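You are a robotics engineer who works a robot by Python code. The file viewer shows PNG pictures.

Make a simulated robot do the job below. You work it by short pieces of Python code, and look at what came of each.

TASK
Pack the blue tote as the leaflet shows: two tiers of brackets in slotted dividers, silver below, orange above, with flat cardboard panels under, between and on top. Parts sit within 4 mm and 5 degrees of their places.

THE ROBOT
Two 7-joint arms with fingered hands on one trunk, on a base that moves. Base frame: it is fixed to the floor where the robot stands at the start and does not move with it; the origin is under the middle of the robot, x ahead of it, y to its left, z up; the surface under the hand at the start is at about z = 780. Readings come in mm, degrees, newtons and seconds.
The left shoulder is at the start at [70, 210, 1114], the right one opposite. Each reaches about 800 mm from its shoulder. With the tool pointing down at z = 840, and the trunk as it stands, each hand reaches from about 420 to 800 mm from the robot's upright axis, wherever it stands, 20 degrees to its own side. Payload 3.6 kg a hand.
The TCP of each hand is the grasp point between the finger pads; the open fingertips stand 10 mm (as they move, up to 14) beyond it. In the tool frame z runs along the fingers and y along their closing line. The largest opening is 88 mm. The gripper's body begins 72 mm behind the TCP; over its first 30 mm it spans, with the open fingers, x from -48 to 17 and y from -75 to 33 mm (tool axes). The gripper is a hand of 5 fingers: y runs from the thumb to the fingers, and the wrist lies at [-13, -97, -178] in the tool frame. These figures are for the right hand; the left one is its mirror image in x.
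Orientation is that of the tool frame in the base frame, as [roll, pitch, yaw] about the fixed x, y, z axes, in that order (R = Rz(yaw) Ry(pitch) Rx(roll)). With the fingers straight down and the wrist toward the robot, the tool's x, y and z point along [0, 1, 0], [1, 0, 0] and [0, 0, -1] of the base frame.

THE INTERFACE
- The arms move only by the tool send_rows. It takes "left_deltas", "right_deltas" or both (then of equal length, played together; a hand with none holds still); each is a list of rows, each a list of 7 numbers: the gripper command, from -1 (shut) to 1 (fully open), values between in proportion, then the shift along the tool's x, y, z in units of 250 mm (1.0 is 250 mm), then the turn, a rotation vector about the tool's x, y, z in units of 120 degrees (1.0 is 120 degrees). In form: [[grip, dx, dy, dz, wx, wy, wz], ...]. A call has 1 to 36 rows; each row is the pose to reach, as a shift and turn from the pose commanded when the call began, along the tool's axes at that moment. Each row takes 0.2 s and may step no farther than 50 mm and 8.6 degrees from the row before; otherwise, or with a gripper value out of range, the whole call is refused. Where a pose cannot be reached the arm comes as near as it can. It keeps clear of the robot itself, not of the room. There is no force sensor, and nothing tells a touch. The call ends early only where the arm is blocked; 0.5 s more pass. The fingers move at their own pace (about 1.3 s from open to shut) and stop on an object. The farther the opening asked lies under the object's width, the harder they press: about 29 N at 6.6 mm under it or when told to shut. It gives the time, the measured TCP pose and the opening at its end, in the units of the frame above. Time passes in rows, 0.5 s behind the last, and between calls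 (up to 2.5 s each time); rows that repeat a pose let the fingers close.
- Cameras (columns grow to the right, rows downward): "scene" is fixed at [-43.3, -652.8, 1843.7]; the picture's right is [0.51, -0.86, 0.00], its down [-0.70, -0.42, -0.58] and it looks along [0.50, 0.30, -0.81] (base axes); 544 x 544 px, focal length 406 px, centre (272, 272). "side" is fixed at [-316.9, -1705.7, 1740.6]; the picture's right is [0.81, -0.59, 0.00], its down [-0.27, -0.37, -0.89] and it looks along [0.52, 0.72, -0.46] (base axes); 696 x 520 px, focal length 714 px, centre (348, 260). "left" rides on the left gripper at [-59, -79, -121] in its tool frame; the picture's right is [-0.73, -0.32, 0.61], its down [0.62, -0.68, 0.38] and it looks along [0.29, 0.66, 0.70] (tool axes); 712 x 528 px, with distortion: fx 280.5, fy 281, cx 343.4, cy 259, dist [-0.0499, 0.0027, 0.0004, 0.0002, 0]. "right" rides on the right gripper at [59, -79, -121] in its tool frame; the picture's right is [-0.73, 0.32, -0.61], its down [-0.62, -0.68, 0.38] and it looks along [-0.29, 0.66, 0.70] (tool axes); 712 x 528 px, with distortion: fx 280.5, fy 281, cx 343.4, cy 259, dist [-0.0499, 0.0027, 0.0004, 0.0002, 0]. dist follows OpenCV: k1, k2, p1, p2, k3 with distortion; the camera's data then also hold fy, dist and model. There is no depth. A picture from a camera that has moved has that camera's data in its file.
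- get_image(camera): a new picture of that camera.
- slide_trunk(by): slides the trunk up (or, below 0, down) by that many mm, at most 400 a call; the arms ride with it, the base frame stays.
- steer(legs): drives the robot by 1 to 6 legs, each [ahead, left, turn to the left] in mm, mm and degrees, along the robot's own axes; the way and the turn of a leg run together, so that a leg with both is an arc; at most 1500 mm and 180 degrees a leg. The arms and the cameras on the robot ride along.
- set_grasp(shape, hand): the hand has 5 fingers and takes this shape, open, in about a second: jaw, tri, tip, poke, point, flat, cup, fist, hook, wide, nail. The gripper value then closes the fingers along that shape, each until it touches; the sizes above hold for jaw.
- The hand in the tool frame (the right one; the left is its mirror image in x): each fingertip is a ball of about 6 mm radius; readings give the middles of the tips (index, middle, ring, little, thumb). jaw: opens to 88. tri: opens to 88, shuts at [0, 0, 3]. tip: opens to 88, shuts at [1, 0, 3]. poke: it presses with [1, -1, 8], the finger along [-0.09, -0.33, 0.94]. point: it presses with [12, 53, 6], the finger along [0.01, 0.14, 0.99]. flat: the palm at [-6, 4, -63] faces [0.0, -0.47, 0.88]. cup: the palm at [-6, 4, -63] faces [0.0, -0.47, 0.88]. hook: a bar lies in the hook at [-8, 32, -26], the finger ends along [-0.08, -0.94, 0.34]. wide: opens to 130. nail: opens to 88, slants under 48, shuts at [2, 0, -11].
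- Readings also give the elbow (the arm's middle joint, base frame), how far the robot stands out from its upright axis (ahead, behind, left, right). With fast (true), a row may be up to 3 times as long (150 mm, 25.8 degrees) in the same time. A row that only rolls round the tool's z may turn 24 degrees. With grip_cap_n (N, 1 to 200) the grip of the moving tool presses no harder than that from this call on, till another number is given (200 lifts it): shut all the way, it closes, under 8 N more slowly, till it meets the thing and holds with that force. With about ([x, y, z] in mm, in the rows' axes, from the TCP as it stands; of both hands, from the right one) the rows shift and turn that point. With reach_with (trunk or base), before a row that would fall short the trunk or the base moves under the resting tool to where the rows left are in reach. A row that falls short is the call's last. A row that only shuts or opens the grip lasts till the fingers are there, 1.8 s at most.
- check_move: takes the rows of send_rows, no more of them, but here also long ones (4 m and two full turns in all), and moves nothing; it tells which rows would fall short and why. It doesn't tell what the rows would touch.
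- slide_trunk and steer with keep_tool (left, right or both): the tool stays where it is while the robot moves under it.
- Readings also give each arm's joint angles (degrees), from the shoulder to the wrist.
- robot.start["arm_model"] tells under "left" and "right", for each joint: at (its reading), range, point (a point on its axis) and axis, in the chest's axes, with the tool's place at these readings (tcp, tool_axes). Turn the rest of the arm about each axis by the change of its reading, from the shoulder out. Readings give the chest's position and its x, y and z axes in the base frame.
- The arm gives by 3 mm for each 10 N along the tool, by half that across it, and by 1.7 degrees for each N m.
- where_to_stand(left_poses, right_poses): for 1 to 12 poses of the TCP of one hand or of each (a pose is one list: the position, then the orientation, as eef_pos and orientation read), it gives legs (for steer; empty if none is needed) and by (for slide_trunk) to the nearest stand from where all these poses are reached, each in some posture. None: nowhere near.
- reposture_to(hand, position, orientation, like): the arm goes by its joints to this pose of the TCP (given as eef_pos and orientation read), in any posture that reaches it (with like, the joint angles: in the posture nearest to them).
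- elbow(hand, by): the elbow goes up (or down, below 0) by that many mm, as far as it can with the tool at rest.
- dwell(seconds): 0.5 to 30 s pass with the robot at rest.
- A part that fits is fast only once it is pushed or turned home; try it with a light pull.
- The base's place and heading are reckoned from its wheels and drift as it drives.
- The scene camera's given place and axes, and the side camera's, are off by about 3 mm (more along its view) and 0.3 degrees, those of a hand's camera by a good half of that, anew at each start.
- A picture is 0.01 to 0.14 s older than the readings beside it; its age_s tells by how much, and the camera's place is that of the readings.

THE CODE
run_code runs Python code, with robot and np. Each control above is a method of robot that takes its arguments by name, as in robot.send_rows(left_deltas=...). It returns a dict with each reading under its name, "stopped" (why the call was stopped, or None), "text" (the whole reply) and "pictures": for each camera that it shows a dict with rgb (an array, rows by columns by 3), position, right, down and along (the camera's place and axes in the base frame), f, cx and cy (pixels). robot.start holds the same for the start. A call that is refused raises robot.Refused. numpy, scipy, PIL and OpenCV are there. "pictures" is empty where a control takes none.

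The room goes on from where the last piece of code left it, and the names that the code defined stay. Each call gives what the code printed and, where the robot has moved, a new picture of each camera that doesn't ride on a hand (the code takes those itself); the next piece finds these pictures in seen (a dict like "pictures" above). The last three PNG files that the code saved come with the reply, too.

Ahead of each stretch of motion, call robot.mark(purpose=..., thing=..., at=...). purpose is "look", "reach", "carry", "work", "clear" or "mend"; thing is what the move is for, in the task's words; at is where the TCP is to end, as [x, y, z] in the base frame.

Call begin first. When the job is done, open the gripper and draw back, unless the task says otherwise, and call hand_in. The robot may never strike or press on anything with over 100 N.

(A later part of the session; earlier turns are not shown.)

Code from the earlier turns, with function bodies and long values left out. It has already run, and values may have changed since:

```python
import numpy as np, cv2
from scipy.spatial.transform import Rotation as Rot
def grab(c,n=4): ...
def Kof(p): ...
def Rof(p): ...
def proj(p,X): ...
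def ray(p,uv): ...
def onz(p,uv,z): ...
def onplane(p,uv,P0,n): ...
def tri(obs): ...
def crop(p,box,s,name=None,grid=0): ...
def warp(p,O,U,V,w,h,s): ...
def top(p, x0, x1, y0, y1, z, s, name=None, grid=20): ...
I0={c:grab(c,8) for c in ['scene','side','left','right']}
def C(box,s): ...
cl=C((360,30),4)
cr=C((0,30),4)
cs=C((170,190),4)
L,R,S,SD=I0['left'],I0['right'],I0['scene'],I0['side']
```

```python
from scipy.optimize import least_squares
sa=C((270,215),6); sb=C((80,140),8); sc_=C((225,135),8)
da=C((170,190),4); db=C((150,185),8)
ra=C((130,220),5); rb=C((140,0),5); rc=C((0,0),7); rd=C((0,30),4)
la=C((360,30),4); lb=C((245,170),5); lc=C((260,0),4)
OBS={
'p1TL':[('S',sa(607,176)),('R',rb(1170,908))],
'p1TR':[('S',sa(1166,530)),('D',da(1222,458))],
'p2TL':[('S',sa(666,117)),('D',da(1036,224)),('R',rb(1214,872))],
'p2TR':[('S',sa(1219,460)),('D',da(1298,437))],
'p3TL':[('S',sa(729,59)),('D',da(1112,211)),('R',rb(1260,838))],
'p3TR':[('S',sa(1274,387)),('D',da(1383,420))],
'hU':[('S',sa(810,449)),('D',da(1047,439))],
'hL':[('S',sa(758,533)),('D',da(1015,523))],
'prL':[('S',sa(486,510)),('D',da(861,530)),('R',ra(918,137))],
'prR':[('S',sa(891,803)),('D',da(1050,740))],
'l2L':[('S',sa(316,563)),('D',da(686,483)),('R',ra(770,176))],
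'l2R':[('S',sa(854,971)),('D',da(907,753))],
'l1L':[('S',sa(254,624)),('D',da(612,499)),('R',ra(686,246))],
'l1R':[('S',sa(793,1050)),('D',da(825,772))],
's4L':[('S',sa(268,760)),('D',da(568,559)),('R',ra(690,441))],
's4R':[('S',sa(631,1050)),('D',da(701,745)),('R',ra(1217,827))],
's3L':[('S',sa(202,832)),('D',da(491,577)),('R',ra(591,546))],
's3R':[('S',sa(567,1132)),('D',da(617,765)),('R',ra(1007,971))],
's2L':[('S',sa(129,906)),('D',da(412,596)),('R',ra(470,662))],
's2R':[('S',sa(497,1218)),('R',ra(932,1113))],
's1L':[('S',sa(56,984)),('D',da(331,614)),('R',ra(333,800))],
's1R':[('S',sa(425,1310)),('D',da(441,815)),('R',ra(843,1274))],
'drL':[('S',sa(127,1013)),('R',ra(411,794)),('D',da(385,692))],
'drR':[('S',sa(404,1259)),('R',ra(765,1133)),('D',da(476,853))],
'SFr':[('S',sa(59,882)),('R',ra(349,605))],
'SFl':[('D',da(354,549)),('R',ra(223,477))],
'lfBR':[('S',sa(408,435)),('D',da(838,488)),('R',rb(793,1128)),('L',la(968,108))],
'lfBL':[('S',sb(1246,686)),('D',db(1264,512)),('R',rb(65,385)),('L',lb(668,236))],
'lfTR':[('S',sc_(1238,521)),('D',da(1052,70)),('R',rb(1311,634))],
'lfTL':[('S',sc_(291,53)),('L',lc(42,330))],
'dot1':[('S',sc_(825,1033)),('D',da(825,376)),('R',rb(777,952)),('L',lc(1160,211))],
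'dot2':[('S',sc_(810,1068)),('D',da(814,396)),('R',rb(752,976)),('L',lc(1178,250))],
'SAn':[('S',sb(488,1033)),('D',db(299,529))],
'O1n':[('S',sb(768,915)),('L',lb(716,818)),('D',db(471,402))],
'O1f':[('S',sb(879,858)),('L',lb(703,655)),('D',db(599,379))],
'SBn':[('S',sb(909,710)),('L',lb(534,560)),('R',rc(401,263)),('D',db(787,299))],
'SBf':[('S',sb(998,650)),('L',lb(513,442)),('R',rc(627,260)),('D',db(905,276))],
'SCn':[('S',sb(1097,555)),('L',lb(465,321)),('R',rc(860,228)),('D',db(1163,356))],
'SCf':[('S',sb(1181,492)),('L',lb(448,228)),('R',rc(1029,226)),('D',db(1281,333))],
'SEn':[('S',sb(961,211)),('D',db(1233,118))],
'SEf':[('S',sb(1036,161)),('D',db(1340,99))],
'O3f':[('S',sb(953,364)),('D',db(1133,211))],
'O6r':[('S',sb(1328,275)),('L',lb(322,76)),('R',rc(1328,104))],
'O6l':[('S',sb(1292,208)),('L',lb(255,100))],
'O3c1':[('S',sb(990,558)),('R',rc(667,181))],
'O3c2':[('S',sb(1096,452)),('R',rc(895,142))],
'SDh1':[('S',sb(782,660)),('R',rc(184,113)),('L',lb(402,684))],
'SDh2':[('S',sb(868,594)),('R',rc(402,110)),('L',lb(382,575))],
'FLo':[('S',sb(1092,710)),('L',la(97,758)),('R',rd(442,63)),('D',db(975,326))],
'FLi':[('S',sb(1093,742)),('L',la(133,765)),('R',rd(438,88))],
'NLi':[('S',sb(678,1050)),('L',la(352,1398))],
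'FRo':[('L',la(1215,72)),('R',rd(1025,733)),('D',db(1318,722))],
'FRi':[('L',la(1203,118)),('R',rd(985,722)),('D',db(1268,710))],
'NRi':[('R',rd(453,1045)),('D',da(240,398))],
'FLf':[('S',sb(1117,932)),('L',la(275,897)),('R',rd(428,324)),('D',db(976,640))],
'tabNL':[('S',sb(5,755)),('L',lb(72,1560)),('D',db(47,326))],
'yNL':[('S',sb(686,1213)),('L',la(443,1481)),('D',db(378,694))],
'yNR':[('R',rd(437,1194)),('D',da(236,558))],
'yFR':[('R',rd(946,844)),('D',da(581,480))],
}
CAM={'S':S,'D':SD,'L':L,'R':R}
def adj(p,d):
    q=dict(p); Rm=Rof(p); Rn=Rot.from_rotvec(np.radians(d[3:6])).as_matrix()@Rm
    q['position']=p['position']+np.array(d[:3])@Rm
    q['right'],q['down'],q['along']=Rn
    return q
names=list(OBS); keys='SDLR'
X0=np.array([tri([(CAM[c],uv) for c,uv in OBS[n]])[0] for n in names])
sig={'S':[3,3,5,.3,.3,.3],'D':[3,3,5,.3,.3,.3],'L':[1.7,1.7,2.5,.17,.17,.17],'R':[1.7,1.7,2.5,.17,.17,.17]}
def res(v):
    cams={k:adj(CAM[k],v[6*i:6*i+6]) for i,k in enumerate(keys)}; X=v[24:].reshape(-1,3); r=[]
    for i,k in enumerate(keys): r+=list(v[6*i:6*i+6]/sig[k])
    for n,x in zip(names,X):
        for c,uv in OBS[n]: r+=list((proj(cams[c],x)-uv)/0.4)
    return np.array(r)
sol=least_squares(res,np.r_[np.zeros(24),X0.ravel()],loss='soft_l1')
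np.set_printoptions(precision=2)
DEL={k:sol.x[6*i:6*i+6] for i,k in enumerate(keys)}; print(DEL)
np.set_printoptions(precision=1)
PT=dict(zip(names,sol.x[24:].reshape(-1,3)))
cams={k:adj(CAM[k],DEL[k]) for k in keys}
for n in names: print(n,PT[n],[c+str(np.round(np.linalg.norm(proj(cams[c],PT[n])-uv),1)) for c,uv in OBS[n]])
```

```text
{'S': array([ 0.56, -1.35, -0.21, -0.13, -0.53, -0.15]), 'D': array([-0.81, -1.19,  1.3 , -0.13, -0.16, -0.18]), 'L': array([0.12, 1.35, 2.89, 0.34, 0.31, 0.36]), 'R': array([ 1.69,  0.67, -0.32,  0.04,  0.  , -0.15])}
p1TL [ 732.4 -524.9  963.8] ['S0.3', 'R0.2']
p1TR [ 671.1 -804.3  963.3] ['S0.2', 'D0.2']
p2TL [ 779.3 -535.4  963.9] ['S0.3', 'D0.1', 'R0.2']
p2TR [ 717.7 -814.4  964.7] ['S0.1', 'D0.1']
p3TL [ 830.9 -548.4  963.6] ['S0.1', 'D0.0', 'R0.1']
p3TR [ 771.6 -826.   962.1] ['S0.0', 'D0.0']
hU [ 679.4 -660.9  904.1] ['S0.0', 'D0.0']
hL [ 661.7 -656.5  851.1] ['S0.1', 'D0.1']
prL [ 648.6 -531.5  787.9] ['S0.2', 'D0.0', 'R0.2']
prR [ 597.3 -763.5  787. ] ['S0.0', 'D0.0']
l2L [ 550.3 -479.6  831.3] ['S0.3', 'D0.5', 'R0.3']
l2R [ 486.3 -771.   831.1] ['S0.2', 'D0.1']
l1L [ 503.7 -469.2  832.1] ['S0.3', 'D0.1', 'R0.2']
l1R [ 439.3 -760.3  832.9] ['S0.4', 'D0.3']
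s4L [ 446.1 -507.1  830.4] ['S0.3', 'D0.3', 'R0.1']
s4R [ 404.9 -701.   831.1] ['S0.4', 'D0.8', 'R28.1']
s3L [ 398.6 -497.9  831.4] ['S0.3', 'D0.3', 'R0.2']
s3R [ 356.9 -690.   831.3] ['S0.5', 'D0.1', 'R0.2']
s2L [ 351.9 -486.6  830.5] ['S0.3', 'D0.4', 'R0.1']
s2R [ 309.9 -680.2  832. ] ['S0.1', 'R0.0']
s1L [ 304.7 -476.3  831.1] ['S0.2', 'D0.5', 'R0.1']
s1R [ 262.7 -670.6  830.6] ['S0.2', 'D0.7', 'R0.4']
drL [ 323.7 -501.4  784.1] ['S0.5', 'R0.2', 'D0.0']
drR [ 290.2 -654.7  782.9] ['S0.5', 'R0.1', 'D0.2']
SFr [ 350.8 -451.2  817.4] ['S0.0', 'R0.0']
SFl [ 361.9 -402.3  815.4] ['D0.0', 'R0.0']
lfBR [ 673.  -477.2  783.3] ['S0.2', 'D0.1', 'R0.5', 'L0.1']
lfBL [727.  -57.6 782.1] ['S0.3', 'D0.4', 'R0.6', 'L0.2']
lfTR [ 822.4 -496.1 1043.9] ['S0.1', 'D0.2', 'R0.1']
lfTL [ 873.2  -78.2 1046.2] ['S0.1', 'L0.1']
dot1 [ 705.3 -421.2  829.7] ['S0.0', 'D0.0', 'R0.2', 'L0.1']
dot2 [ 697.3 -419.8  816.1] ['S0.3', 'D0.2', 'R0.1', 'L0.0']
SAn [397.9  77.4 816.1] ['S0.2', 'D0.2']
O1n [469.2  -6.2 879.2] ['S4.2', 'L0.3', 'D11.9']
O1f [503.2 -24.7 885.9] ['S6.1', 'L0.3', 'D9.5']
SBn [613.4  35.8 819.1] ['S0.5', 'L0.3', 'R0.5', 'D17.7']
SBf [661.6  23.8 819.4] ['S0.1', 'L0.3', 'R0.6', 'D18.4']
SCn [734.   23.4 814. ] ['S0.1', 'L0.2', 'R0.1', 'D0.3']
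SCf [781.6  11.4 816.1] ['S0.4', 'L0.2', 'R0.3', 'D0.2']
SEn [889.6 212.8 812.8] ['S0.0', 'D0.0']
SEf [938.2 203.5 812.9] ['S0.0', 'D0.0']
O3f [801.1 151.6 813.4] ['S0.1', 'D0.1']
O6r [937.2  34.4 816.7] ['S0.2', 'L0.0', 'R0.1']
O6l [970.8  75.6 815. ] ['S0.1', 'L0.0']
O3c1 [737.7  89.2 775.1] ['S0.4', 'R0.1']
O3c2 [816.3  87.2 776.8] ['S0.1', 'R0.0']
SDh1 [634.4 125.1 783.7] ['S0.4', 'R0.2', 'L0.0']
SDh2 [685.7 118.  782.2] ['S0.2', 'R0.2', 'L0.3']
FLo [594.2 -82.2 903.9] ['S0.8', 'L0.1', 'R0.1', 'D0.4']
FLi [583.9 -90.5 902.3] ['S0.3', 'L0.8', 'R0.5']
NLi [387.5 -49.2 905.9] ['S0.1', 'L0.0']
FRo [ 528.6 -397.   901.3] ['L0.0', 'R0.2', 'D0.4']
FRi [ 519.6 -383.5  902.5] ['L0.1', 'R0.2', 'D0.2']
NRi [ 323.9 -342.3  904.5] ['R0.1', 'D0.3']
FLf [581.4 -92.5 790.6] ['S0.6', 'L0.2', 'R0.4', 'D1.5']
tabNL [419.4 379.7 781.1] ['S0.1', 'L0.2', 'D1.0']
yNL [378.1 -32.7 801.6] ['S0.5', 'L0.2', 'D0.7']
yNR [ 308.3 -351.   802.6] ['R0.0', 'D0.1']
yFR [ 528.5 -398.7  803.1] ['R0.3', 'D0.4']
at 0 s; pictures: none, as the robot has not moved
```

```python
for n in ['O1n','O1f','SBn','SBf']: OBS[n]=[o for o in OBS[n] if o[0]!='D']
OBS['s4R']=OBS['s4R'][:2]
OBS['SDf']=[('S',sb(814,508)),('D',db(905,276))]
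OBS['O2f']=[('S',sb(632,732)),('D',db(599,379))]
names=list(OBS)
X0=np.array([tri([(CAM[c],uv) for c,uv in OBS[n]])[0] for n in names])
sol=least_squares(res,np.r_[np.zeros(24),X0.ravel()],loss='soft_l1')
np.set_printoptions(precision=2)
DEL={k:sol.x[6*i:6*i+6] for i,k in enumerate(keys)}; print(DEL)
np.set_printoptions(precision=1)
PT=dict(zip(names,sol.x[24:].reshape(-1,3)))
cams={k:adj(CAM[k],DEL[k]) for k in keys}
for n in names: print(n,PT[n],[c+str(np.round(np.linalg.norm(proj(cams[c],PT[n])-uv),1)) for c,uv in OBS[n]])
```

```text
{'S': array([-0.06, -0.32,  0.91, -0.12, -0.58, -0.13]), 'D': array([ 0.16, -0.31,  1.92, -0.16, -0.11, -0.2 ]), 'L': array([-0.44,  1.04,  2.21,  0.34,  0.11,  0.32]), 'R': array([ 1.86,  0.91, -0.61,  0.11, -0.05, -0.1 ])}
p1TL [ 730.7 -525.6  964.6] ['S0.4', 'R0.2']
p1TR [ 669.9 -804.7  963.7] ['S0.2', 'D0.2']
p2TL [ 777.6 -536.1  964.6] ['S0.2', 'D0.1', 'R0.2']
p2TR [ 716.3 -814.7  965.1] ['S0.1', 'D0.1']
p3TL [ 829.1 -549.1  964.2] ['S0.1', 'D0.0', 'R0.0']
p3TR [ 770.2 -826.3  962.5] ['S0.0', 'D0.0']
hU [ 677.9 -661.5  904.7] ['S0.0', 'D0.0']
hL [ 660.2 -657.1  851.9] ['S0.1', 'D0.1']
prL [ 646.9 -532.5  789.1] ['S0.3', 'D0.1', 'R0.2']
prR [ 596.  -764.   787.9] ['S0.0', 'D0.0']
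l2L [ 549.  -480.6  832.3] ['S0.2', 'D0.4', 'R0.2']
l2R [ 485.2 -771.4  831.7] ['S0.2', 'D0.1']
l1L [ 502.5 -470.1  833.1] ['S0.3', 'D0.0', 'R0.2']
l1R [ 438.3 -760.8  833.5] ['S0.4', 'D0.3']
s4L [ 445.1 -508.   831.4] ['S0.3', 'D0.2', 'R0.1']
s4R [ 402.6 -701.3  831.5] ['S0.1', 'D0.1']
s3L [ 397.7 -498.8  832.3] ['S0.2', 'D0.2', 'R0.1']
s3R [ 356.1 -690.7  832.2] ['S0.4', 'D0.1', 'R0.1']
s2L [ 351.1 -487.5  831.3] ['S0.3', 'D0.3', 'R0.1']
s2R [ 309.  -680.8  833.2] ['S0.0', 'R0.0']
s1L [ 303.9 -477.2  831.9] ['S0.2', 'D0.4', 'R0.1']
s1R [ 262.  -671.3  831.5] ['S0.2', 'D0.8', 'R0.4']
drL [ 322.8 -502.4  785. ] ['S0.5', 'R0.1', 'D0.1']
drR [ 289.4 -655.5  783.9] ['S0.5', 'R0.1', 'D0.3']
SFr [ 350.2 -452.2  817.5] ['S0.1', 'R0.0']
SFl [ 361.1 -403.4  816.4] ['D0.1', 'R0.1']
lfBR [ 671.2 -478.3  784.5] ['S0.2', 'D0.1', 'R0.6', 'L0.1']
lfBL [725.2 -59.5 783. ] ['S0.2', 'D0.2', 'R0.4', 'L0.1']
lfTR [ 820.7 -496.8 1044.3] ['S0.1', 'D0.2', 'R0.1']
lfTL [ 871.5  -79.5 1046. ] ['S0.0', 'L0.0']
dot1 [ 703.5 -422.3  830.7] ['S0.1', 'D0.0', 'R0.2', 'L0.1']
dot2 [ 695.5 -421.   817.1] ['S0.3', 'D0.2', 'R0.1', 'L0.1']
SAn [395.7  73.5 818.7] ['S0.1', 'D0.1']
O1n [497.4  16.5 818.8] ['S0.0', 'L0.0']
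O1f [544.8  -2.  816. ] ['S0.1', 'L0.1']
SBn [615.1  36.5 815.7] ['S0.3', 'L0.0', 'R0.2']
SBf [663.6  24.4 815.9] ['S0.1', 'L0.1', 'R0.1']
SCn [732.2  21.2 814.6] ['S0.1', 'L0.1', 'R0.1', 'D0.3']
SCf [779.5   9.1 816.9] ['S0.4', 'L0.1', 'R0.2', 'D0.1']
SEn [885.2 207.8 815.9] ['S0.0', 'D0.0']
SEf [933.7 198.6 815.9] ['S0.0', 'D0.0']
O3f [797.2 147.1 816.3] ['S0.1', 'D0.1']
O6r [935.8  32.4 816.4] ['S0.2', 'L0.1', 'R0.1']
O6l [969.2  73.6 814.7] ['S0.1', 'L0.1']
O3c1 [736.6  87.1 774.9] ['S0.4', 'R0.1']
O3c2 [815.4  85.4 776.3] ['S0.0', 'R0.0']
SDh1 [634.4 124.3 782.5] ['S0.5', 'R0.1', 'L0.0']
SDh2 [685.4 116.9 781.2] ['S0.2', 'R0.2', 'L0.4']
FLo [593.8 -83.3 903.8] ['S0.6', 'L0.0', 'R0.1', 'D0.6']
FLi [583.6 -91.4 901.8] ['S0.2', 'L0.6', 'R0.5']
NLi [387.8 -48.9 902.9] ['S0.2', 'L0.1']
FRo [ 527.5 -398.   902.2] ['L0.0', 'R0.2', 'D0.3']
FRi [ 518.5 -384.5  903.3] ['L0.1', 'R0.3', 'D0.2']
NRi [ 323.2 -343.3  905.3] ['R0.1', 'D0.2']
FLf [580.6 -93.8 790.5] ['S0.6', 'L0.1', 'R0.4', 'D1.2']
tabNL [418.5 375.6 783.1] ['S0.2', 'L0.1', 'D0.5']
yNL [377.3 -33.6 802.4] ['S0.8', 'L0.1', 'D0.9']
yNR [ 307.6 -352.1  803.6] ['R0.0', 'D0.0']
yFR [ 527.1 -399.9  804.3] ['R0.3', 'D0.5']
SDf [688.8 143.4 817.4] ['S0.1', 'D0.1']
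O2f [544.9 126.7 818. ] ['S0.2', 'D0.2']
at 0 s; pictures: none, as the robot has not moved
```

```python
AM=robot.start['arm_model']
def rotm(a,th):
    a=np.asarray(a,float); a=a/np.linalg.norm(a); K=np.array([[0,-a[2],a[1]],[a[2],0,-a[0]],[-a[1],a[0],0]])
    return np.eye(3)+np.sin(th)*K+(1-np.cos(th))*K@K
ARM={h:dict(at=np.array(AM[h]['at']),rng=np.array(AM[h]['range']),P=np.array(AM[h]['point']),A=np.array(AM[h]['axis']),tcp=np.array(AM[h]['tcp']),R=np.array(AM[h]['tool_axes']).T) for h in ['left','right']}
def fk(h,q,full=False):
    m=ARM[h]; Rm=np.eye(3); t=np.zeros(3); pts=[]; axs=[]
    for i in range(7):
        pts.append(Rm@m['P'][i]+t); axs.append(Rm@m['A'][i])
        Ri=rotm(m['A'][i],np.radians(q[i]-m['at'][i])); ti=m['P'][i]-Ri@m['P'][i]
        t=Rm@ti+t; Rm=Rm@Ri
    p=Rm@m['tcp']+t; Ro=Rm@m['R']
    return (p,Ro,np.array(pts),np.array(axs)) if full else (p,Ro)
def ik(h,p,Ro,q0,it=60,margin=3,pull=0.0):
    m=ARM[h]; q=np.array(q0,float); lo=m['rng'][:,0]+margin; hi=m['rng'][:,1]-margin; mid=(lo+hi)/2; half=(hi-lo)/2
    for k in range(it):
        pp,RR,pts,axs=fk(h,q,True)
        e=np.r_[p-pp,200*Rot.from_matrix(Ro@RR.T).as_rotvec()]
        if np.linalg.norm(e)<0.3 and (pull==0 or k>it*0.6): break
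        J=np.r_[np.cross(axs,pp-pts).T,200*axs.T]
        n=np.linalg.norm(e); e2=e*min(1,80/n) if n>0 else e
        free=np.ones(7)
        for rep in range(2):
            Jw=J*free; Ji=Jw.T@np.linalg.inv(Jw@Jw.T+100*np.eye(6)); dq=Ji@e2
            if pull and k<it*0.6:
                g=-pull*((q-mid)/half)**5; dq=dq+(np.eye(7)-Ji@Jw)@(g*free)
            bad=((q<=lo+1e-6)&(dq<0))|((q>=hi-1e-6)&(dq>0))
            if not bad.any(): break
            free[bad]=0
        q=np.clip(q+np.degrees(dq),lo,hi)
    pp,RR=fk(h,q); e=np.r_[p-pp,200*Rot.from_matrix(Ro@RR.T).as_rotvec()]
    return q,np.linalg.norm(e)
for h in ARM:
    p,Ro,pts,axs=fk(h,np.zeros(7),True); print(h,p,'\n',np.round(Ro,2),'\n',pts,'\n',np.round(axs,2))
cS,cD,cL,cR=[cams[k] for k in 'SDLR']
print('table2 far-left',tri([(cS,(493.7,300.8)),(cD,(551,349))]))
print('table2 near-left',tri([(cS,(358,489)),(cD,(263,427))]))
print('table far-left',onz(cS,sb(1130,48),780),'far right',onz(cS,sa(1258,572),780),'near right',onz(cS,(350,490),780))
crop(SD,(0,30,300,520),3,'a.png',20)
crop(S,(0,90,330,544),3,'b.png',20)
```

```text
left [  40.   198.3 -798.5] 
 [[ 0.   0.8 -0.6]
 [ 1.  -0.  -0. ]
 [-0.  -0.6 -0.8]] 
 [[  68.4  144.3    0. ]
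 [  68.4  212.2   -0.1]
 [  68.6  212.1  -92.1]
 [  98.1  211.7 -306.8]
 [  69.1  211.6 -400.1]
 [  69.4  211.2 -598.2]
 [  69.5  211.1 -653.2]] 
 [[ 0. -1.  0.]
 [ 1.  0.  0.]
 [-0.  0.  1.]
 [-0. -1.  0.]
 [-0.  0.  1.]
 [-0. -1.  0.]
 [-0.  0.  1.]]
right [  39.9 -197.1 -797.9] 
 [[-0.   0.8 -0.6]
 [ 1.  -0.  -0. ]
 [-0.  -0.6 -0.8]] 
 [[  68.4 -140.4    0.5]
 [  68.4 -208.3    0.6]
 [  68.5 -208.5  -91.4]
 [  97.9 -208.9 -306.2]
 [  69.  -209.  -399.4]
 [  69.4 -209.4 -597.5]
 [  69.4 -209.5 -652.5]] 
 [[ 0. -1.  0.]
 [-1.  0. -0.]
 [ 0. -0. -1.]
 [ 0. -1.  0.]
 [ 0. -0. -1.]
 [ 0. -1.  0.]
 [ 0. -0. -1.]]
table2 far-left (array([ 823.6, -899.8,  838.9]), [array([ 0.1, -0. ]), array([-0.1,  0.1])])
table2 near-left (array([ 172. , -754.5,  843.8]), [array([ 0.5, -0.6]), array([-0.8,  0.4])])
table far-left [1066.1  239.4  780. ] far right [ 818.6 -883.6  780. ] near right [ 172.6 -745.2  780. ]
at 0 s; pictures: a.png, b.png
```

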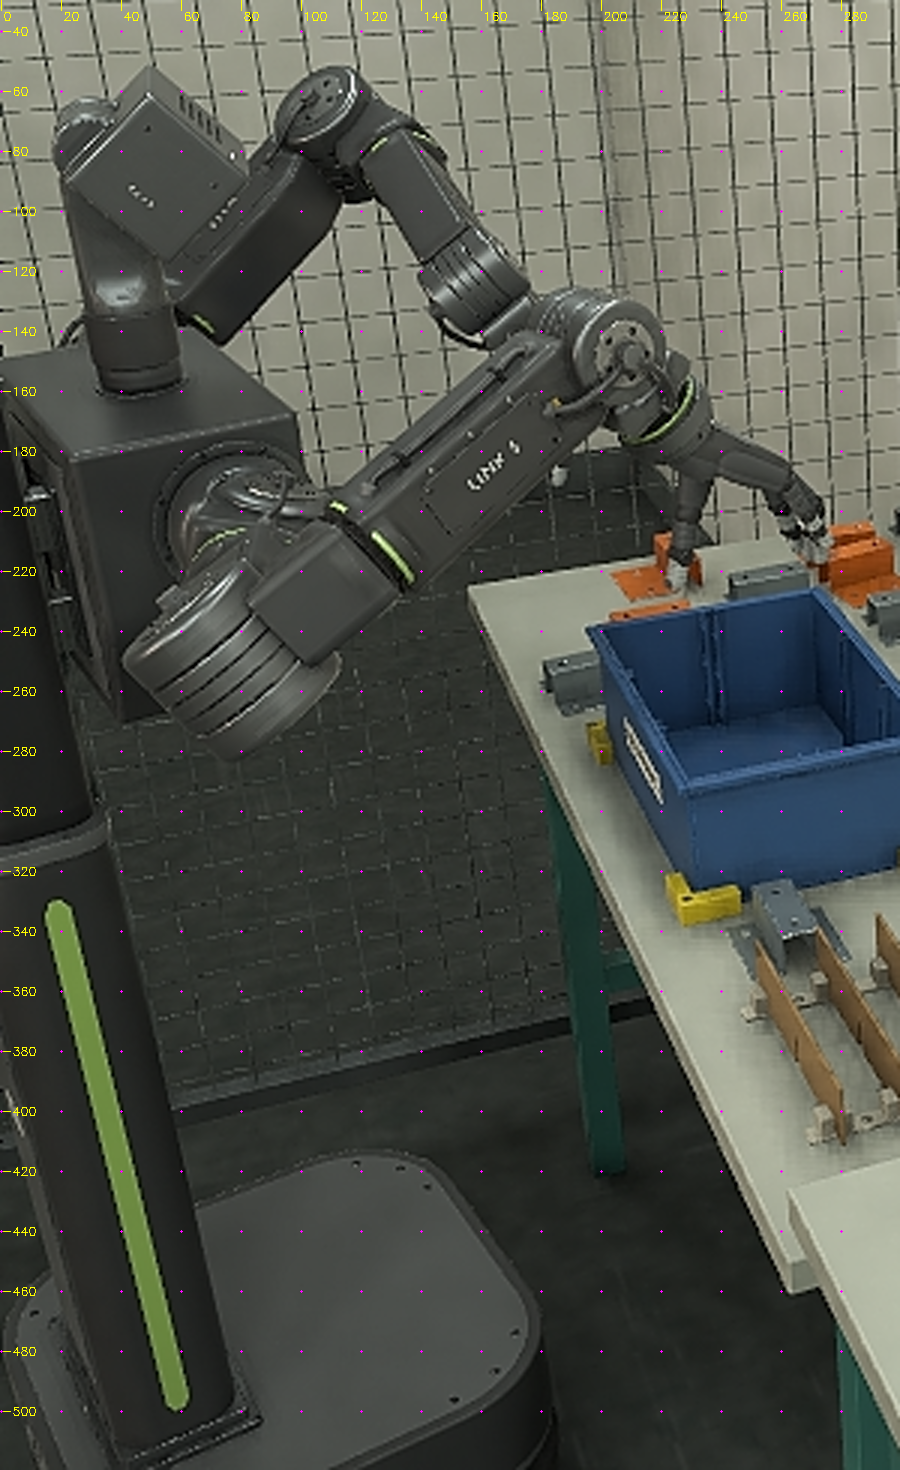

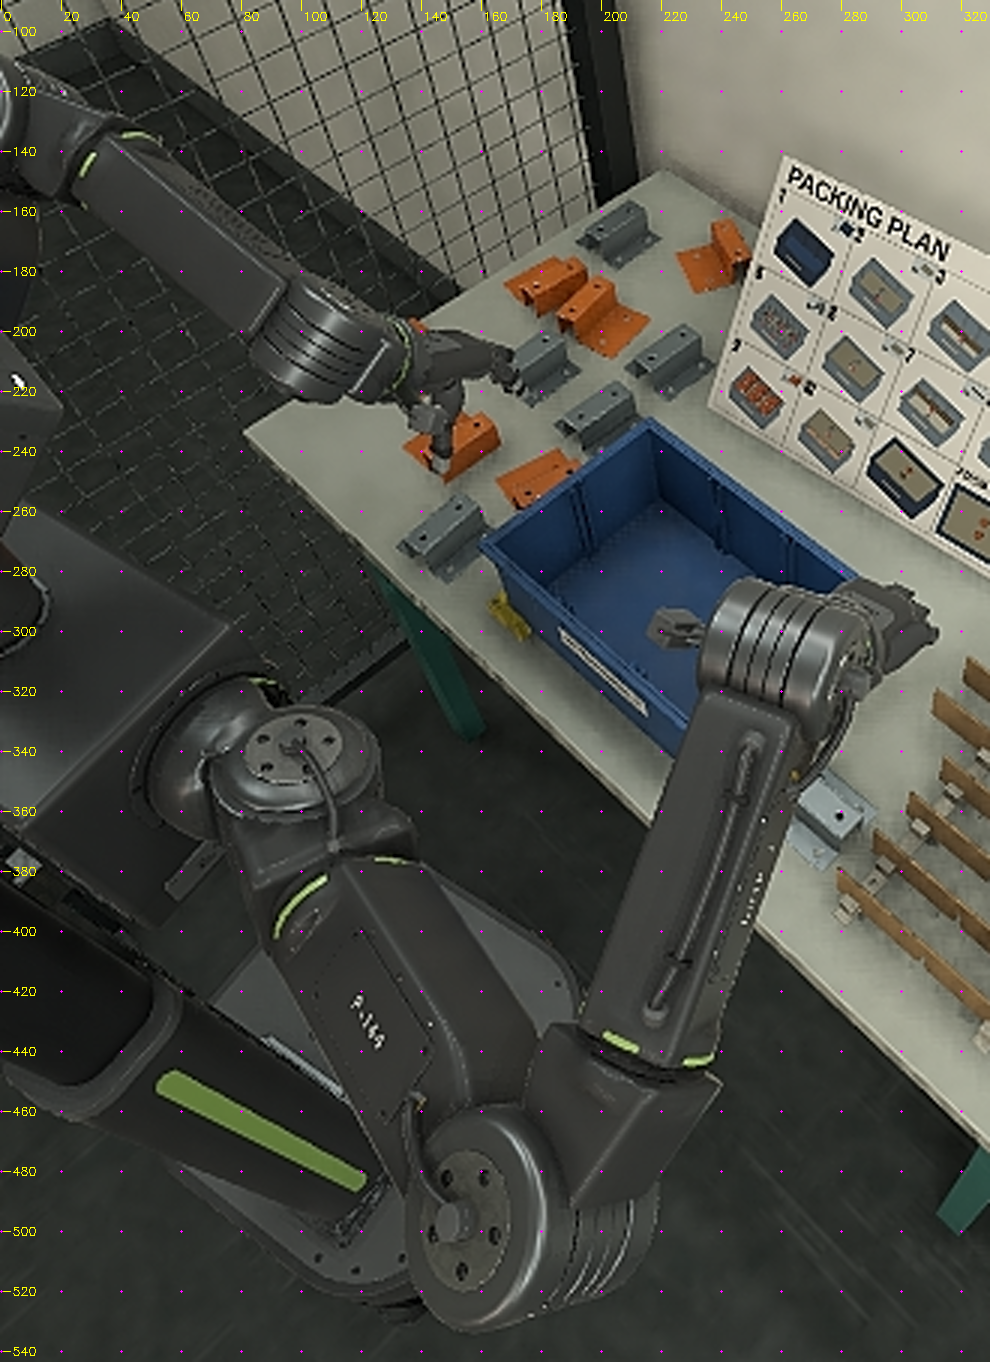

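```python
print('chest front top right',tri([(cS,(75,299)),(cD,(98,166))]))
print('chest back bottom',onplane(cD,(40,269),[0,-105,0],[0,1,0]))
print('base front',onz(cD,(178,470),290),onz(cD,(145,420),290))
TH=np.radians(-12.4); O=np.array([453.3,-217.0,0])
U=np.array([np.cos(TH),np.sin(TH),0]); V=np.array([-np.sin(TH),np.cos(TH),0]); Z=np.array([0,0,1.])
RT=np.array([U,V,Z]).T
def T2B(p): return O+RT@np.array(p,float)
def B2T(p): return RT.T@(np.array(p,float)-O)
for n in PT: print(n,B2T(PT[n]),end='; ')
def ori(y,z):
    z=np.array(z,float); z/=np.linalg.norm(z); y=np.array(y,float); y=y-z*(y@z); y/=np.linalg.norm(y); return np.array([np.cross(y,z),y,z]).T
def Rdown(a): # y axis at angle a (deg) from u, table frame
    return ori([np.cos(np.radians(a)),np.sin(np.radians(a)),0],[0,0,-1])
s20,c20=np.sin(np.radians(20)),np.cos(np.radians(20))
Rrev=ori([-s20,0,-c20],[c20,0,-s20]); Rstd=ori([s20,0,c20],[c20,0,-s20])
rng=np.random.default_rng(0)
def chestT(st,p,Ro):
    Rz=rotm([0,0,1],np.radians(st[2])); return Rz.T@(np.array(p,float)-[st[0],st[1],st[3]]),Rz.T@Ro
def marg(h,q):
    r=ARM[h]['rng']; return np.minimum(q-r[:,0],r[:,1]-q)
def sols(h,st,p,Ro,n=10):
    pc,Rc=chestT(st,p,Ro); out=[]
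    for i in range(n):
        r=ARM[h]['rng']; q0=r[:,0]+(r[:,1]-r[:,0])*(0.15+0.7*rng.random(7))
        q,e=ik(h,pc,Rc,q0,it=50,pull=0.15)
        if e<1: out.append(q)
    out.sort(key=lambda q:-marg(h,q).min()); return out
import time; t0=time.time()
print()
for st in [(-420,-150,0,1114),(-400,-50,0,1114),(-400,-50,0,1200),(-350,50,0,1200)]:
    print(st)
    for nm,p,Ro in [('p1',(305,-385,878),Rrev),('p3',(406,-385,878),Rrev),('pl+',(0,0,795),Rdown(0)),('pl-',(0,0,795),Rdown(180)),('l2',(150,-385,822),Rdown(0)),('s1',(-103,-385,822),Rdown(0)),('sh',(-30,50,826),Rdown(90))]:
        s=sols('right',st,p,Ro,6); print('  ',nm,len(s),[ (np.round(q).astype(int).tolist(),int(marg('right',q).min())) for q in s[:2]])
print(time.time()-t0)
```

```text
chest front top right (array([ 122. , -136.4, 1195.2]), [array([ 1.9, -1.3]), array([-1.9,  0.2])])
chest back bottom [ -35.1 -105.   969.5]
base front [ 190.  -185.1  290. ] [197.3  76.7 290. ]
p1TL [ 337.2 -241.9  964.6]; p1TR [ 337.7 -527.5  963.7]; p2TL [ 385.2 -242.1  964.6]; p2TR [ 385.3 -527.3  965.1]; p3TL [ 438.4 -243.7  964.2]; p3TR [ 440.4 -527.1  962.5]; hU [ 314.8 -385.9  904.7]; hL [ 296.6 -385.4  851.9]; prL [ 256.8 -266.6  789.1]; prR [ 256.8 -503.6  787.9]; l2L [ 150.  -237.   832.3]; l2R [ 150.3 -534.7  831.7]; l1L [ 102.4 -236.7  833.1]; l1R [ 102.1 -534.3  833.5]; s4L [  54.4 -286.   831.4]; s4R [  54.5 -483.9  831.5]; s3L [   6.2 -287.1  832.3]; s3R [   6.8 -483.5  832.2]; s2L [ -41.7 -286.1  831.3]; s2R [ -41.3 -484.   833.2]; s1L [ -90.  -286.2  831.9]; s1R [ -89.3 -484.8  831.5]; drL [ -66.1 -306.7  785. ]; drR [ -65.9 -463.5  783.9]; SFr [ -50.2 -251.8  817.5]; SFl [ -50.1 -201.8  816.4]; lfBR [ 268.9 -208.4  784.5]; lfBL [231.7 212.2 783. ]; lfTR [ 418.9 -194.4 1044.3]; lfTL [ 378.9  224.1 1046. ]; dot1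 [ 288.5 -146.7  830.7]; dot2 [ 280.3 -147.2  817.1]; SAn [-118.6  271.3  818.7]; O1n [ -7.1 237.6 818.8]; O1f [ 43.2 229.6 816. ]; SBn [103.6 282.3 815.7]; SBf [153.6 280.9 815.9]; SCn [221.3 292.5 814.6]; SCf [270.  290.9 816.9]; SEn [330.6 507.7 815.9]; SEf [379.9 509.1 815.9]; O3f [257.7 429.5 816.3]; O6r [417.7 347.2 816.4]; O6l [441.5 394.6 814.7]; O3c1 [211.4 357.9 774.9]; O3c2 [288.7 373.1 776.3]; SDh1 [103.6 372.2 782.5]; SDh2 [155.  375.9 781.2]; FLo [108.5 160.7 903.8]; FLi [100.3 150.6 901.8]; NLi [-100.1  150.1  902.9]; FRo [ 111.3 -160.9  902.2]; FRi [  99.6 -149.6  903.3]; NRi [ -99.9 -151.3  905.3]; FLf [ 97.8 147.6 790.5]; tabNL [-161.2  571.3  783.1]; yNL [-113.6  162.8  802.4]; yNR [-113.3 -163.3  803.6]; yFR [ 111.4 -162.8  804.3]; SDf [152.7 402.5 817.4]; O2f [ 15.7 355.4 818. ]; 
(-420, -150, 0, 1114)
   p1 4 [([91, 33, -108, 68, -106, 48, 45], 33), ([69, 32, -68, 68, -128, 65, 35], 16)]
   p3 0 []
   pl+ 1 [([98, -16, -123, 94, -121, 70, -57], 7)]
   pl- 0 []
   l2 0 []
   s1 0 []
   sh 3 [([65, 1, -82, 88, 68, -59, -6], 22), ([102, -8, -124, 88, 109, -19, -5], 14)]
(-400, -50, 0, 1114)
   p1 3 [([92, 45, -111, 70, -100, 43, 34], 35), ([68, 45, -68, 70, -120, 60, 26], 20)]
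   p3 0 []
   pl+ 1 [([98, 1, -125, 116, 47, -76, 129], 5)]
   pl- 0 []
   l2 6 [([69, 68, -84, 101, 53, -49, 46], 32), ([56, 67, -68, 101, 52, -53, 42], 27)]
   s1 0 []
   sh 4 [([62, 20, -81, 109, 68, -61, -5], 20), ([117, -2, -140, 109, -127, -1, -124], 7)]
(-400, -50, 0, 1200)
   p1 6 [([72, 42, -91, 62, -112, 42, 30], 39), ([70, 42, -87, 62, -115, 43, 29], 37)]
   p3 0 []
   pl+ 5 [([86, -2, -131, 105, -143, 73, -48], 8), ([-6, -14, -36, 105, -34, -76, 30], 4)]
   pl- 1 [([79, -7, -124, 56, 133, -78, -130], 3)]
   l2 4 [([33, 57, -48, 92, 41, -50, 35], 31), ([29, 55, -43, 92, 40, -52, 33], 29)]
   s1 6 [([-52, 48, 18, 136, -155, 50, -149], 7), ([-49, 42, 19, 136, 28, -53, 23], 7)]
   sh 5 [([47, 18, -77, 101, 59, -58, -16], 22), ([39, 16, -69, 101, -125, 65, 159], 12)]
(-350, 50, 0, 1200)
   p1 4 [([65, 57, -82, 68, -107, 40, 17], 40), ([63, 56, -79, 68, -108, 41, 16], 39)]
   p3 0 []
   pl+ 2 [([89, 9, -143, 125, -155, 78, -36], 3), ([-27, -20, -20, 125, -29, -66, 4], 3)]
   pl- 2 [([82, 14, -123, 87, -58, 69, 58], 11), ([77, 17, -115, 87, 115, -75, -119], 6)]
   l2 4 [([66, 76, -99, 92, -124, 25, -141], 31), ([4, 54, -8, 92, 50, -52, 8], 28)]
   s1 6 [([26, 108, -93, 126, -39, -22, 126], 17), ([57, 111, -116, 126, -16, -17, 97], 17)]
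   sh 3 [([27, 34, -60, 120, -125, 67, 156], 13), ([33, 36, -67, 120, -123, 63, 159], 12)]
12.030073881149292
at 0 s; pictures: none, as the robot has not moved
```

```python
Z0={h:fk(h,np.zeros(7),True) for h in ARM}
def aik(h,p,Ro,psis=np.radians(np.arange(-180,180,4.))):
    p0,R0,P,A=Z0[h]; Sh=P[1]; W0=P[5]; E0=P[3]
    wt=R0.T@(W0-p0); W=p+Ro@wt; d=np.linalg.norm(W-Sh)
    a=E0-Sh; b=W0-E0; a=a*[1,0,1]; b=b*[1,0,1]
    la_,lb_=np.linalg.norm(a),np.linalg.norm(b)
    cc=(d*d-la_**2-lb_**2)/(2*la_*lb_)
    if abs(cc)>1: return np.zeros((0,7)),np.zeros((0,3)),np.zeros(0)
    ang0=np.arctan2(a[0],-a[2])-np.arctan2(b[0],-b[2])
    q4=np.arccos(cc)+ang0
    R4=rotm([0,-1,0],q4); w=a+R4@b; w/=np.linalg.norm(w); n=(W-Sh)/d
    def frame(n,ref):
        e=ref-n*(ref@n); e/=np.linalg.norm(e); return np.array([n,e,np.cross(n,e)]).T
    F0=frame(w,a); F1=frame(n,np.array([0,0,-1.]) if abs(n[2])<.999 else np.array([-1.,0,0]))
    Rs=Rot.from_rotvec(psis[:,None]*n).as_matrix()@(F1@F0.T)
    sg=1 if h=='left' else -1
    e=Rot.from_matrix(Rs).as_euler('YXZ'); Rw=np.transpose(Rs@R4,(0,2,1))@(Ro@R0.T)
    f=Rot.from_matrix(Rw).as_euler('ZYZ'); out=[]; el=[]; ps=[]
    wr=lambda x:(x+np.pi)%(2*np.pi)-np.pi
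    for ee in (e,np.stack([wr(e[:,0]+np.pi),wr(np.pi-e[:,1]),wr(e[:,2]+np.pi)],1)):
        for ff in (f,np.stack([wr(f[:,0]+np.pi),-f[:,1],wr(f[:,2]+np.pi)],1)):
            out.append(np.degrees(np.stack([-ee[:,0],sg*ee[:,1],sg*ee[:,2],np.full(len(e),q4),sg*ff[:,0],-ff[:,1],sg*ff[:,2]],1)))
            el.append(Sh+Rs@a); ps.append(np.degrees(psis))
    q=np.concatenate(out); el=np.concatenate(el); ps=np.concatenate(ps); r=ARM[h]['rng']
    ok=((q>r[:,0])&(q<r[:,1])).all(1)
    return q[ok],el[ok],ps[ok]
import warnings; warnings.filterwarnings('ignore')
for h in ARM:
    q,el,ps=aik(h,ARM[h]['tcp'],ARM[h]['R'],np.radians(np.arange(-180,180,1.)))
    print(len(q), q[np.abs(q-ARM[h]['at']).sum(1).argmin()] if len(q) else None)
def best(h,st,p,Ro,sign=0):
    pc,Rc=chestT(st,p,Ro); q,el,ps=aik(h,pc,Rc)
    sg=1 if h=='left' else -1
    if len(q):
        k=(el[:,1]*sg>170)&(el[:,2]+st[3]>930)
        if sign: k&=(np.sign(q[:,5])==sign)
        q,el=q[k],el[k]
    if not len(q): return None,-1
    r=ARM[h]['rng']; m=np.minimum(q-r[:,0],r[:,1]-q).min(1); i=m.argmax(); return q[i],m[i]
RP=[('p1',(305,-385,878),Rrev),('p2',(353,-385,878),Rrev),('p3',(406,-385,878),Rrev),('pl+',(0,0,795),Rdown(0)),('pl+hi',(0,0,950),Rdown(0)),('pl-',(0,0,795),Rdown(180)),('pl-hi',(0,0,950),Rdown(180)),('l2',(150,-385,822),Rdown(0)),('s1',(-90,-385,822),Rdown(0)),('sh',(-30,50,826),Rdown(90)),('shhi',(-30,-50,950),Rdown(90))]
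print([r[0] for r in RP])
for z in [1114,1200,1280]:
  for hd in [0,12.4]:
    for bu in [-490,-430,-370]:
        for bv in [-200,-100,0]:
            print((bu,bv,hd,z),[int(best('right',(bu,bv,hd,z),p,Ro)[1]) for nm,p,Ro in RP])
```

```text
114 [ 129.3   10.1 -100.   114.2  -91.8   80.3  -75.8]
114 [ 72.7 116.1 -39.  115.  108.9 -81.    7.5]
['p1', 'p2', 'p3', 'pl+', 'pl+hi', 'pl-', 'pl-hi', 'l2', 's1', 'sh', 'shhi']
(-490, -200, 0, 1114) [16, -1, -1, -1, -1, -1, -1, 34, 4, -1, 30]
(-490, -100, 0, 1114) [-1, -1, -1, 11, 15, -1, -1, 39, 7, 30, 37]
(-490, 0, 0, 1114) [-1, -1, -1, 17, 21, -1, -1, 42, 17, 41, 34]
(-430, -200, 0, 1114) [32, 33, -1, -1, -1, -1, -1, 30, -1, -1, 33]
(-430, -100, 0, 1114) [36, 30, -1, 3, 10, -1, -1, 36, -1, 32, 31]
(-430, 0, 0, 1114) [37, -1, -1, 13, 19, 4, -1, 40, 8, 35, 24]
(-370, -200, 0, 1114) [29, 32, 34, -1, -1, -1, -1, 24, -1, -1, 32]
(-370, -100, 0, 1114) [32, 35, 36, -1, -1, -1, -1, 32, -1, 33, 18]
(-370, 0, 0, 1114) [37, 37, -1, 10, 9, 13, 4, 39, 1, 22, 10]
(-490, -200, 12.4, 1114) [34, -1, -1, 1, 4, -1, -1, 30, -1, 29, 39]
(-490, -100, 12.4, 1114) [37, -1, -1, 15, 18, -1, -1, 38, 1, 41, 33]
(-490, 0, 12.4, 1114) [35, -1, -1, 13, 16, 2, -1, 44, 14, 37, 27]
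(-430, -200, 12.4, 1114) [31, 33, 22, -1, -1, -1, -1, 25, -1, 30, 32]
(-430, -100, 12.4, 1114) [34, 36, -1, 13, 18, 7, -1, 33, -1, 36, 20]
(-430, 0, 12.4, 1114) [38, 38, -1, 8, 9, 10, 1, 43, 6, 24, 13]
(-370, -200, 12.4, 1114) [27, 30, 33, -1, -1, -1, -1, 19, -1, 30, 22]
(-370, -100, 12.4, 1114) [32, 33, 35, 2, 17, 16, 7, 23, -1, 26, 8]
(-370, 0, 12.4, 1114) [35, 38, 38, 4, -1, 15, 8, 34, 1, 12, 0]
(-490, -200, 0, 1200) [-1, -1, -1, -1, -1, -1, -1, 39, 14, -1, 30]
(-490, -100, 0, 1200) [-1, -1, -1, 11, 13, -1, -1, 44, 17, 27, 39]
(-490, 0, 0, 1200) [-1, -1, -1, 18, 18, -1, -1, 50, 27, 42, 36]
(-430, -200, 0, 1200) [38, -1, -1, -1, -1, -1, -1, 33, 5, -1, 33]
(-430, -100, 0, 1200) [42, -1, -1, 3, 4, -1, -1, 42, 8, 31, 33]
(-430, 0, 0, 1200) [37, -1, -1, 12, 17, 1, 0, 50, 18, 42, 25]
(-370, -200, 0, 1200) [34, 37, 16, -1, -1, -1, -1, 29, -1, -1, 33]
(-370, -100, 0, 1200) [39, 42, -1, -1, -1, -1, -1, 38, 1, 33, 20]
(-370, 0, 0, 1200) [44, 44, -1, 7, 11, 14, 11, 48, 12, 31, 12]
(-490, -200, 12.4, 1200) [40, -1, -1, -1, 3, -1, -1, 37, 7, 26, 41]
(-490, -100, 12.4, 1200) [38, -1, -1, 15, 16, -1, -1, 45, 12, 44, 34]
(-490, 0, 12.4, 1200) [-1, -1, -1, 14, 14, 3, -1, 54, 23, 44, 29]
(-430, -200, 12.4, 1200) [37, 39, -1, -1, -1, -1, -1, 32, -1, 28, 34]
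(-430, -100, 12.4, 1200) [41, 43, -1, 11, 15, 6, 5, 43, 4, 43, 21]
(-430, 0, 12.4, 1200) [45, 27, -1, 7, 10, 12, 8, 52, 16, 32, 15]
(-370, -200, 12.4, 1200) [33, 36, 39, -1, -1, -1, -1, 26, -1, 29, 23]
(-370, -100, 12.4, 1200) [38, 41, 43, 1, 7, 16, 13, 32, -1, 34, 10]
(-370, 0, 12.4, 1200) [45, 45, 34, 1, 1, 17, 14, 43, 12, 22, 3]
(-490, -200, 0, 1280) [-1, -1, -1, -1, -1, -1, -1, 45, 20, -1, 29]
(-490, -100, 0, 1280) [-1, -1, -1, -1, 10, -1, -1, 52, 30, 22, 42]
(-490, 0, 0, 1280) [-1, -1, -1, 22, 18, -1, -1, 37, 39, 40, 40]
(-430, -200, 0, 1280) [31, -1, -1, -1, -1, -1, -1, 39, 19, -1, 32]
(-430, -100, 0, 1280) [28, -1, -1, 9, 1, -1, -1, 48, 22, 28, 38]
(-430, 0, 0, 1280) [-1, -1, -1, 16, 13, -1, 3, 56, 31, 45, 31]
(-370, -200, 0, 1280) [39, 40, -1, -1, -1, -1, -1, 33, 13, -1, 33]
(-370, -100, 0, 1280) [42, 38, -1, 3, -1, -1, -1, 44, 16, 31, 26]
(-370, 0, 0, 1280) [50, 12, -1, 16, 10, 11, 12, 55, 25, 43, 19]
(-490, -200, 12.4, 1280) [-1, -1, -1, -1, 2, -1, -1, 44, 20, -1, 43]
(-490, -100, 12.4, 1280) [-1, -1, -1, 18, 15, -1, -1, 53, 25, 40, 40]
(-490, 0, 12.4, 1280) [-1, -1, -1, 18, 13, -1, 2, 53, 31, 48, 34]
(-430, -200, 12.4, 1280) [44, 27, -1, -1, -1, -1, -1, 38, 14, 24, 40]
(-430, -100, 12.4, 1280) [48, 18, -1, 11, 12, -1, 8, 49, 19, 43, 27]
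(-430, 0, 12.4, 1280) [39, -1, -1, 17, 7, 12, 10, 62, 29, 45, 21]
(-370, -200, 12.4, 1280) [38, 43, 33, -1, -1, -1, -1, 32, 10, 26, 29]
(-370, -100, 12.4, 1280) [46, 45, 28, 5, 3, 14, 15, 45, 14, 44, 16]
(-370, 0, 12.4, 1280) [50, 46, -1, 17, 4, 19, 16, 55, 25, 34, 10]
at 0 s; pictures: none, as the robot has not moved
```

```python
import itertools
PS=np.radians(np.arange(-180,180,8.))
def best(h,st,p,Ro,sign=0):
    pc,Rc=chestT(st,p,Ro); q,el,ps=aik(h,pc,Rc,PS)
    sg=1 if h=='left' else -1
    if len(q):
        k=(el[:,1]*sg>170)&(el[:,2]+st[3]>930)
        if sign: k&=(np.sign(q[:,5])==sign)
        q,el=q[k],el[k]
    if not len(q): return None,-1
    r=ARM[h]['rng']; m=np.minimum(q-r[:,0],r[:,1]-q).min(1); i=m.argmax(); return q[i],m[i]
RP=[('p1',(305,-385,878),Rrev),('p2',(353,-385,878),Rrev),('p3',(406,-385,878),Rrev),('pl+',(0,0,795),Rdown(0)),('pl+hi',(0,0,950),Rdown(0)),('pl-',(0,0,795),Rdown(180)),('pl-hi',(0,0,950),Rdown(180)),('l2',(150,-385,822),Rdown(0)),('s1',(-90,-385,822),Rdown(0)),('s1hi',(-90,-385,900),Rdown(0)),('sh',(-30,50,826),Rdown(90)),('shhi',(-30,-50,950),Rdown(90))]
t0=time.time(); out=[]
for st in itertools.product([-460,-420,-380,-340,-300],[-100,-50,0,50,100,150],[0,12.4,25,37],[1150,1220,1290]):
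    m=[int(best('right',st,p,Ro)[1]) for nm,p,Ro in RP]; out.append((st,m))
print(time.time()-t0,[r[0] for r in RP])
def show(idx,n=8):
    o=sorted(out,key=lambda x:-min(x[1][i] for i in idx))
    for s in o[:n]: print(s)
print('pl+ all');show([0,1,2,3,4,7,8,9,10,11])
print('pl+ no p3');show([0,1,3,4,7,8,9,10,11])
print('both no p3');show([0,1,3,4,5,6,7,8,9,10,11])
print('pl- p3');show([0,1,2,5,6])
```

```text
9.246896982192993 ['p1', 'p2', 'p3', 'pl+', 'pl+hi', 'pl-', 'pl-hi', 'l2', 's1', 's1hi', 'sh', 'shhi']
pl+ all
((-380, -100, 25, 1290), [52, 46, 41, 10, 5, 21, 17, 43, 16, 3, 40, 10])
((-380, -50, 25, 1290), [47, 55, 32, 13, 2, 22, 18, 49, 14, 9, 34, 7])
((-340, -100, 25, 1290), [49, 51, 47, 6, 2, 24, 21, 37, 11, 2, 35, 4])
((-460, -50, 37, 1150), [49, 43, 19, 2, 1, 11, 8, 36, 9, 2, 18, 5])
((-420, -50, 25, 1220), [48, 48, 22, 4, 6, 15, 12, 45, 13, 1, 29, 7])
((-380, -100, 37, 1290), [55, 53, 52, 9, 1, 24, 19, 31, 9, 7, 32, 3])
((-340, 0, 0, 1220), [43, 45, 18, 1, 7, 15, 15, 45, 13, 2, 29, 7])
((-340, 0, 12.4, 1290), [40, 55, 27, 19, 1, 19, 18, 51, 26, 12, 32, 6])
pl+ no p3
((-460, -100, 25, 1290), [52, 13, -1, 12, 7, 9, 10, 55, 22, 8, 49, 24])
((-380, -50, 12.4, 1290), [41, 46, -1, 14, 7, 16, 16, 53, 21, 7, 43, 15])
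((-460, -50, 25, 1220), [48, 35, -1, 7, 6, 12, 7, 54, 16, 5, 36, 15])
((-420, -100, 12.4, 1290), [46, 26, -1, 10, 11, -1, 9, 49, 20, 5, 43, 27])
((-420, -100, 25, 1290), [48, 48, -1, 9, 6, 16, 15, 51, 19, 5, 46, 17])
((-420, 0, 12.4, 1220), [48, 30, -1, 5, 9, 13, 9, 54, 18, 8, 33, 14])
((-380, 0, 0, 1220), [44, 33, -1, 6, 12, 12, 9, 48, 16, 5, 36, 15])
((-460, -50, 37, 1220), [54, 46, -1, 4, 4, 16, 6, 44, 18, 8, 27, 8])
both no p3
((-460, -100, 25, 1290), [52, 13, -1, 12, 7, 9, 10, 55, 22, 8, 49, 24])
((-380, -50, 12.4, 1290), [41, 46, -1, 14, 7, 16, 16, 53, 21, 7, 43, 15])
((-460, -50, 25, 1220), [48, 35, -1, 7, 6, 12, 7, 54, 16, 5, 36, 15])
((-420, -100, 25, 1290), [48, 48, -1, 9, 6, 16, 15, 51, 19, 5, 46, 17])
((-420, 0, 12.4, 1220), [48, 30, -1, 5, 9, 13, 9, 54, 18, 8, 33, 14])
((-380, 0, 0, 1220), [44, 33, -1, 6, 12, 12, 9, 48, 16, 5, 36, 15])
((-460, -50, 37, 1220), [54, 46, -1, 4, 4, 16, 6, 44, 18, 8, 27, 8])
((-380, 0, 12.4, 1290), [54, 37, -1, 17, 4, 17, 15, 59, 28, 14, 38, 13])
pl- p3
((-300, -100, 37, 1290), [40, 28, 58, 9, -1, 29, 25, 26, 5, -1, 24, -1])
((-300, -100, 25, 1220), [33, 41, 44, -1, -1, 25, 24, 19, -1, -1, 19, -1])
((-300, -100, 25, 1290), [43, 49, 50, 6, -1, 24, 24, 31, 8, -1, 31, -1])
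((-300, -50, 25, 1290), [48, 55, 43, 14, -1, 24, 24, 30, 9, 6, 25, -1])
((-340, -100, 37, 1290), [38, 53, 47, 9, -1, 29, 22, 28, 7, -1, 28, -1])
((-300, 0, 25, 1290), [54, 45, 60, 20, -1, 25, 22, 30, 11, 10, 20, -1])
((-340, -100, 25, 1290), [49, 51, 47, 6, 2, 24, 21, 37, 11, 2, 35, 4])
((-340, -50, 37, 1290), [52, 36, 60, 14, -1, 28, 21, 29, 5, 0, 22, -1])
at 0 s; pictures: none, as the robot has not moved
```

```python
def showsol(h,st,L_):
    print(st)
    for nm,p,Ro in L_:
        s=''
        for sg in (1,-1):
            q,m=best(h,st,p,Ro,sg); s+='   %s m=%d'%(None if q is None else np.round(q).astype(int).tolist(),m)
        print('  ',nm,s)
showsol('right',(-400,0,12.4,1290),RP)
showsol('right',(-380,0,0,1290),RP)
out=[]
for st in itertools.product([-460,-420,-380,-340],[-100,-50,0,50,100],[0,12.4,25],[1320,1360,1400]):
    m=[int(best('right',st,p,Ro)[1]) for nm,p,Ro in RP]; out.append((st,m))
print('pl+ all');show([0,1,2,3,4,7,8,9,10,11],4)
print('pl+ no p3');show([0,1,3,4,7,8,9,10,11],6)
print('pl- p3');show([0,1,2,5,6],3)
```

```text
(-400, 0, 12.4, 1290)
   p1    [58, 56, -91, 54, -101, 25, 20] m=52   [69, 6, 114, 54, -48, -46, 104] m=28
   p2    [67, 36, -128, 19, -28, 25, -25] m=17   [50, 28, 8, 19, 25, -43, 155] m=17
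   p3    None m=-1   None m=-1
   pl+    [-14, -3, -22, 105, 151, 62, -142] m=13   [-14, -3, -22, 105, -29, -62, 38] m=18
   pl+hi    [105, 12, -143, 130, -141, 72, -32] m=4   [105, 12, -143, 130, 39, -72, 148] m=4
   pl-    [71, 13, -125, 64, -54, 67, 48] m=14   [71, 13, -125, 64, 126, -67, -132] m=14
   pl-hi    [97, 20, -131, 90, -42, 67, 56] m=14   [97, 20, -131, 90, 138, -67, -124] m=14
   l2    [11, 68, -43, 80, -137, 25, -140] m=27   [37, 73, -80, 80, 34, -18, 63] m=63
   s1    [-9, 93, -72, 115, 136, 39, -39] m=27   [-9, 93, -72, 115, -44, -39, 141] m=29
   s1hi    [146, 67, 126, 128, 133, 48, -23] m=16   [-48, 13, 45, 128, 48, -58, -13] m=16
   sh    [15, 29, -49, 103, -130, 59, 146] m=22   [58, 37, -106, 103, 55, -27, -1] m=41
   shhi    [20, 56, -44, 127, -111, 61, 154] m=16   [88, 60, -124, 127, 73, -27, -9] m=16
(-380, 0, 0, 1290)
   p1    [66, 39, -101, 46, -96, 26, 16] m=44   [44, 2, 40, 46, -6, -56, 144] m=24
   p2    None m=-1   None m=-1
   p3    None m=-1   None m=-1
   pl+    [-10, -3, -34, 100, 150, 63, -142] m=13   [-10, -3, -34, 100, -30, -63, 38] m=18
   pl+hi    [105, -1, -138, 124, -138, 69, -36] m=9   [105, -1, -138, 124, 42, -69, 144] m=9
   pl-    [66, -2, -122, 52, -59, 74, 46] m=6   [66, -2, -122, 52, 121, -74, -134] m=6
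   pl-hi    [98, 0, -135, 81, -33, 68, 49] m=12   [98, 0, -135, 81, 147, -68, -131] m=12
   l2    [35, 58, -64, 77, -136, 29, -144] m=27   [43, 59, -78, 77, 43, -25, 44] m=55
   s1    [-31, 7, 33, 115, -141, 59, 149] m=21   [22, 87, -89, 115, -27, -31, 113] m=28
   s1hi    [-46, 115, -29, 129, 144, 41, -38] m=15   [-48, 33, 28, 129, 41, -52, 2] m=15
   sh    [31, 23, -71, 97, -125, 53, 149] m=22   [50, 25, -96, 97, 61, -38, -17] m=43
   shhi    [41, 46, -67, 122, -110, 61, 154] m=17   [89, 43, -122, 122, 78, -26, -12] m=22
pl+ all
((-380, -100, 25, 1320), [54, 44, 30, 14, 4, 21, 19, 49, 22, 8, 46, 14])
((-340, -100, 25, 1320), [51, 55, 50, 10, 3, 24, 21, 42, 18, 5, 41, 8])
((-340, -50, 25, 1360), [63, 47, 29, 21, 0, 25, 22, 52, 23, 4, 43, 11])
((-460, -100, 0, 1320), [-1, -1, -1, -1, 5, -1, -1, 53, 34, 19, 22, 43])
pl+ no p3
((-340, 0, 25, 1400), [51, 29, -1, 29, 13, 25, 22, 46, 29, 16, 49, 17])
((-340, -50, 25, 1400), [60, 42, -1, 25, 7, 24, 23, 52, 27, 18, 53, 19])
((-340, 0, 25, 1360), [57, 47, -1, 26, 6, 25, 20, 41, 23, 15, 39, 10])
((-380, -100, 12.4, 1320), [49, 43, -1, 13, 5, -1, 15, 49, 23, 7, 42, 23])
((-380, -50, 12.4, 1320), [42, 37, -1, 19, 5, 15, 16, 57, 28, 13, 47, 19])
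((-340, 0, 12.4, 1360), [44, 34, -1, 26, 5, 19, 19, 65, 35, 25, 46, 16])
pl- p3
((-340, -50, 25, 1360), [63, 47, 29, 21, 0, 25, 22, 52, 23, 4, 43, 11])
((-340, -100, 25, 1320), [51, 55, 50, 10, 3, 24, 21, 42, 18, 5, 41, 8])
((-340, -100, 25, 1360), [54, 59, 39, 17, -1, 23, 21, 49, 20, 11, 49, 15])
at 0 s; pictures: none, as the robot has not moved
```

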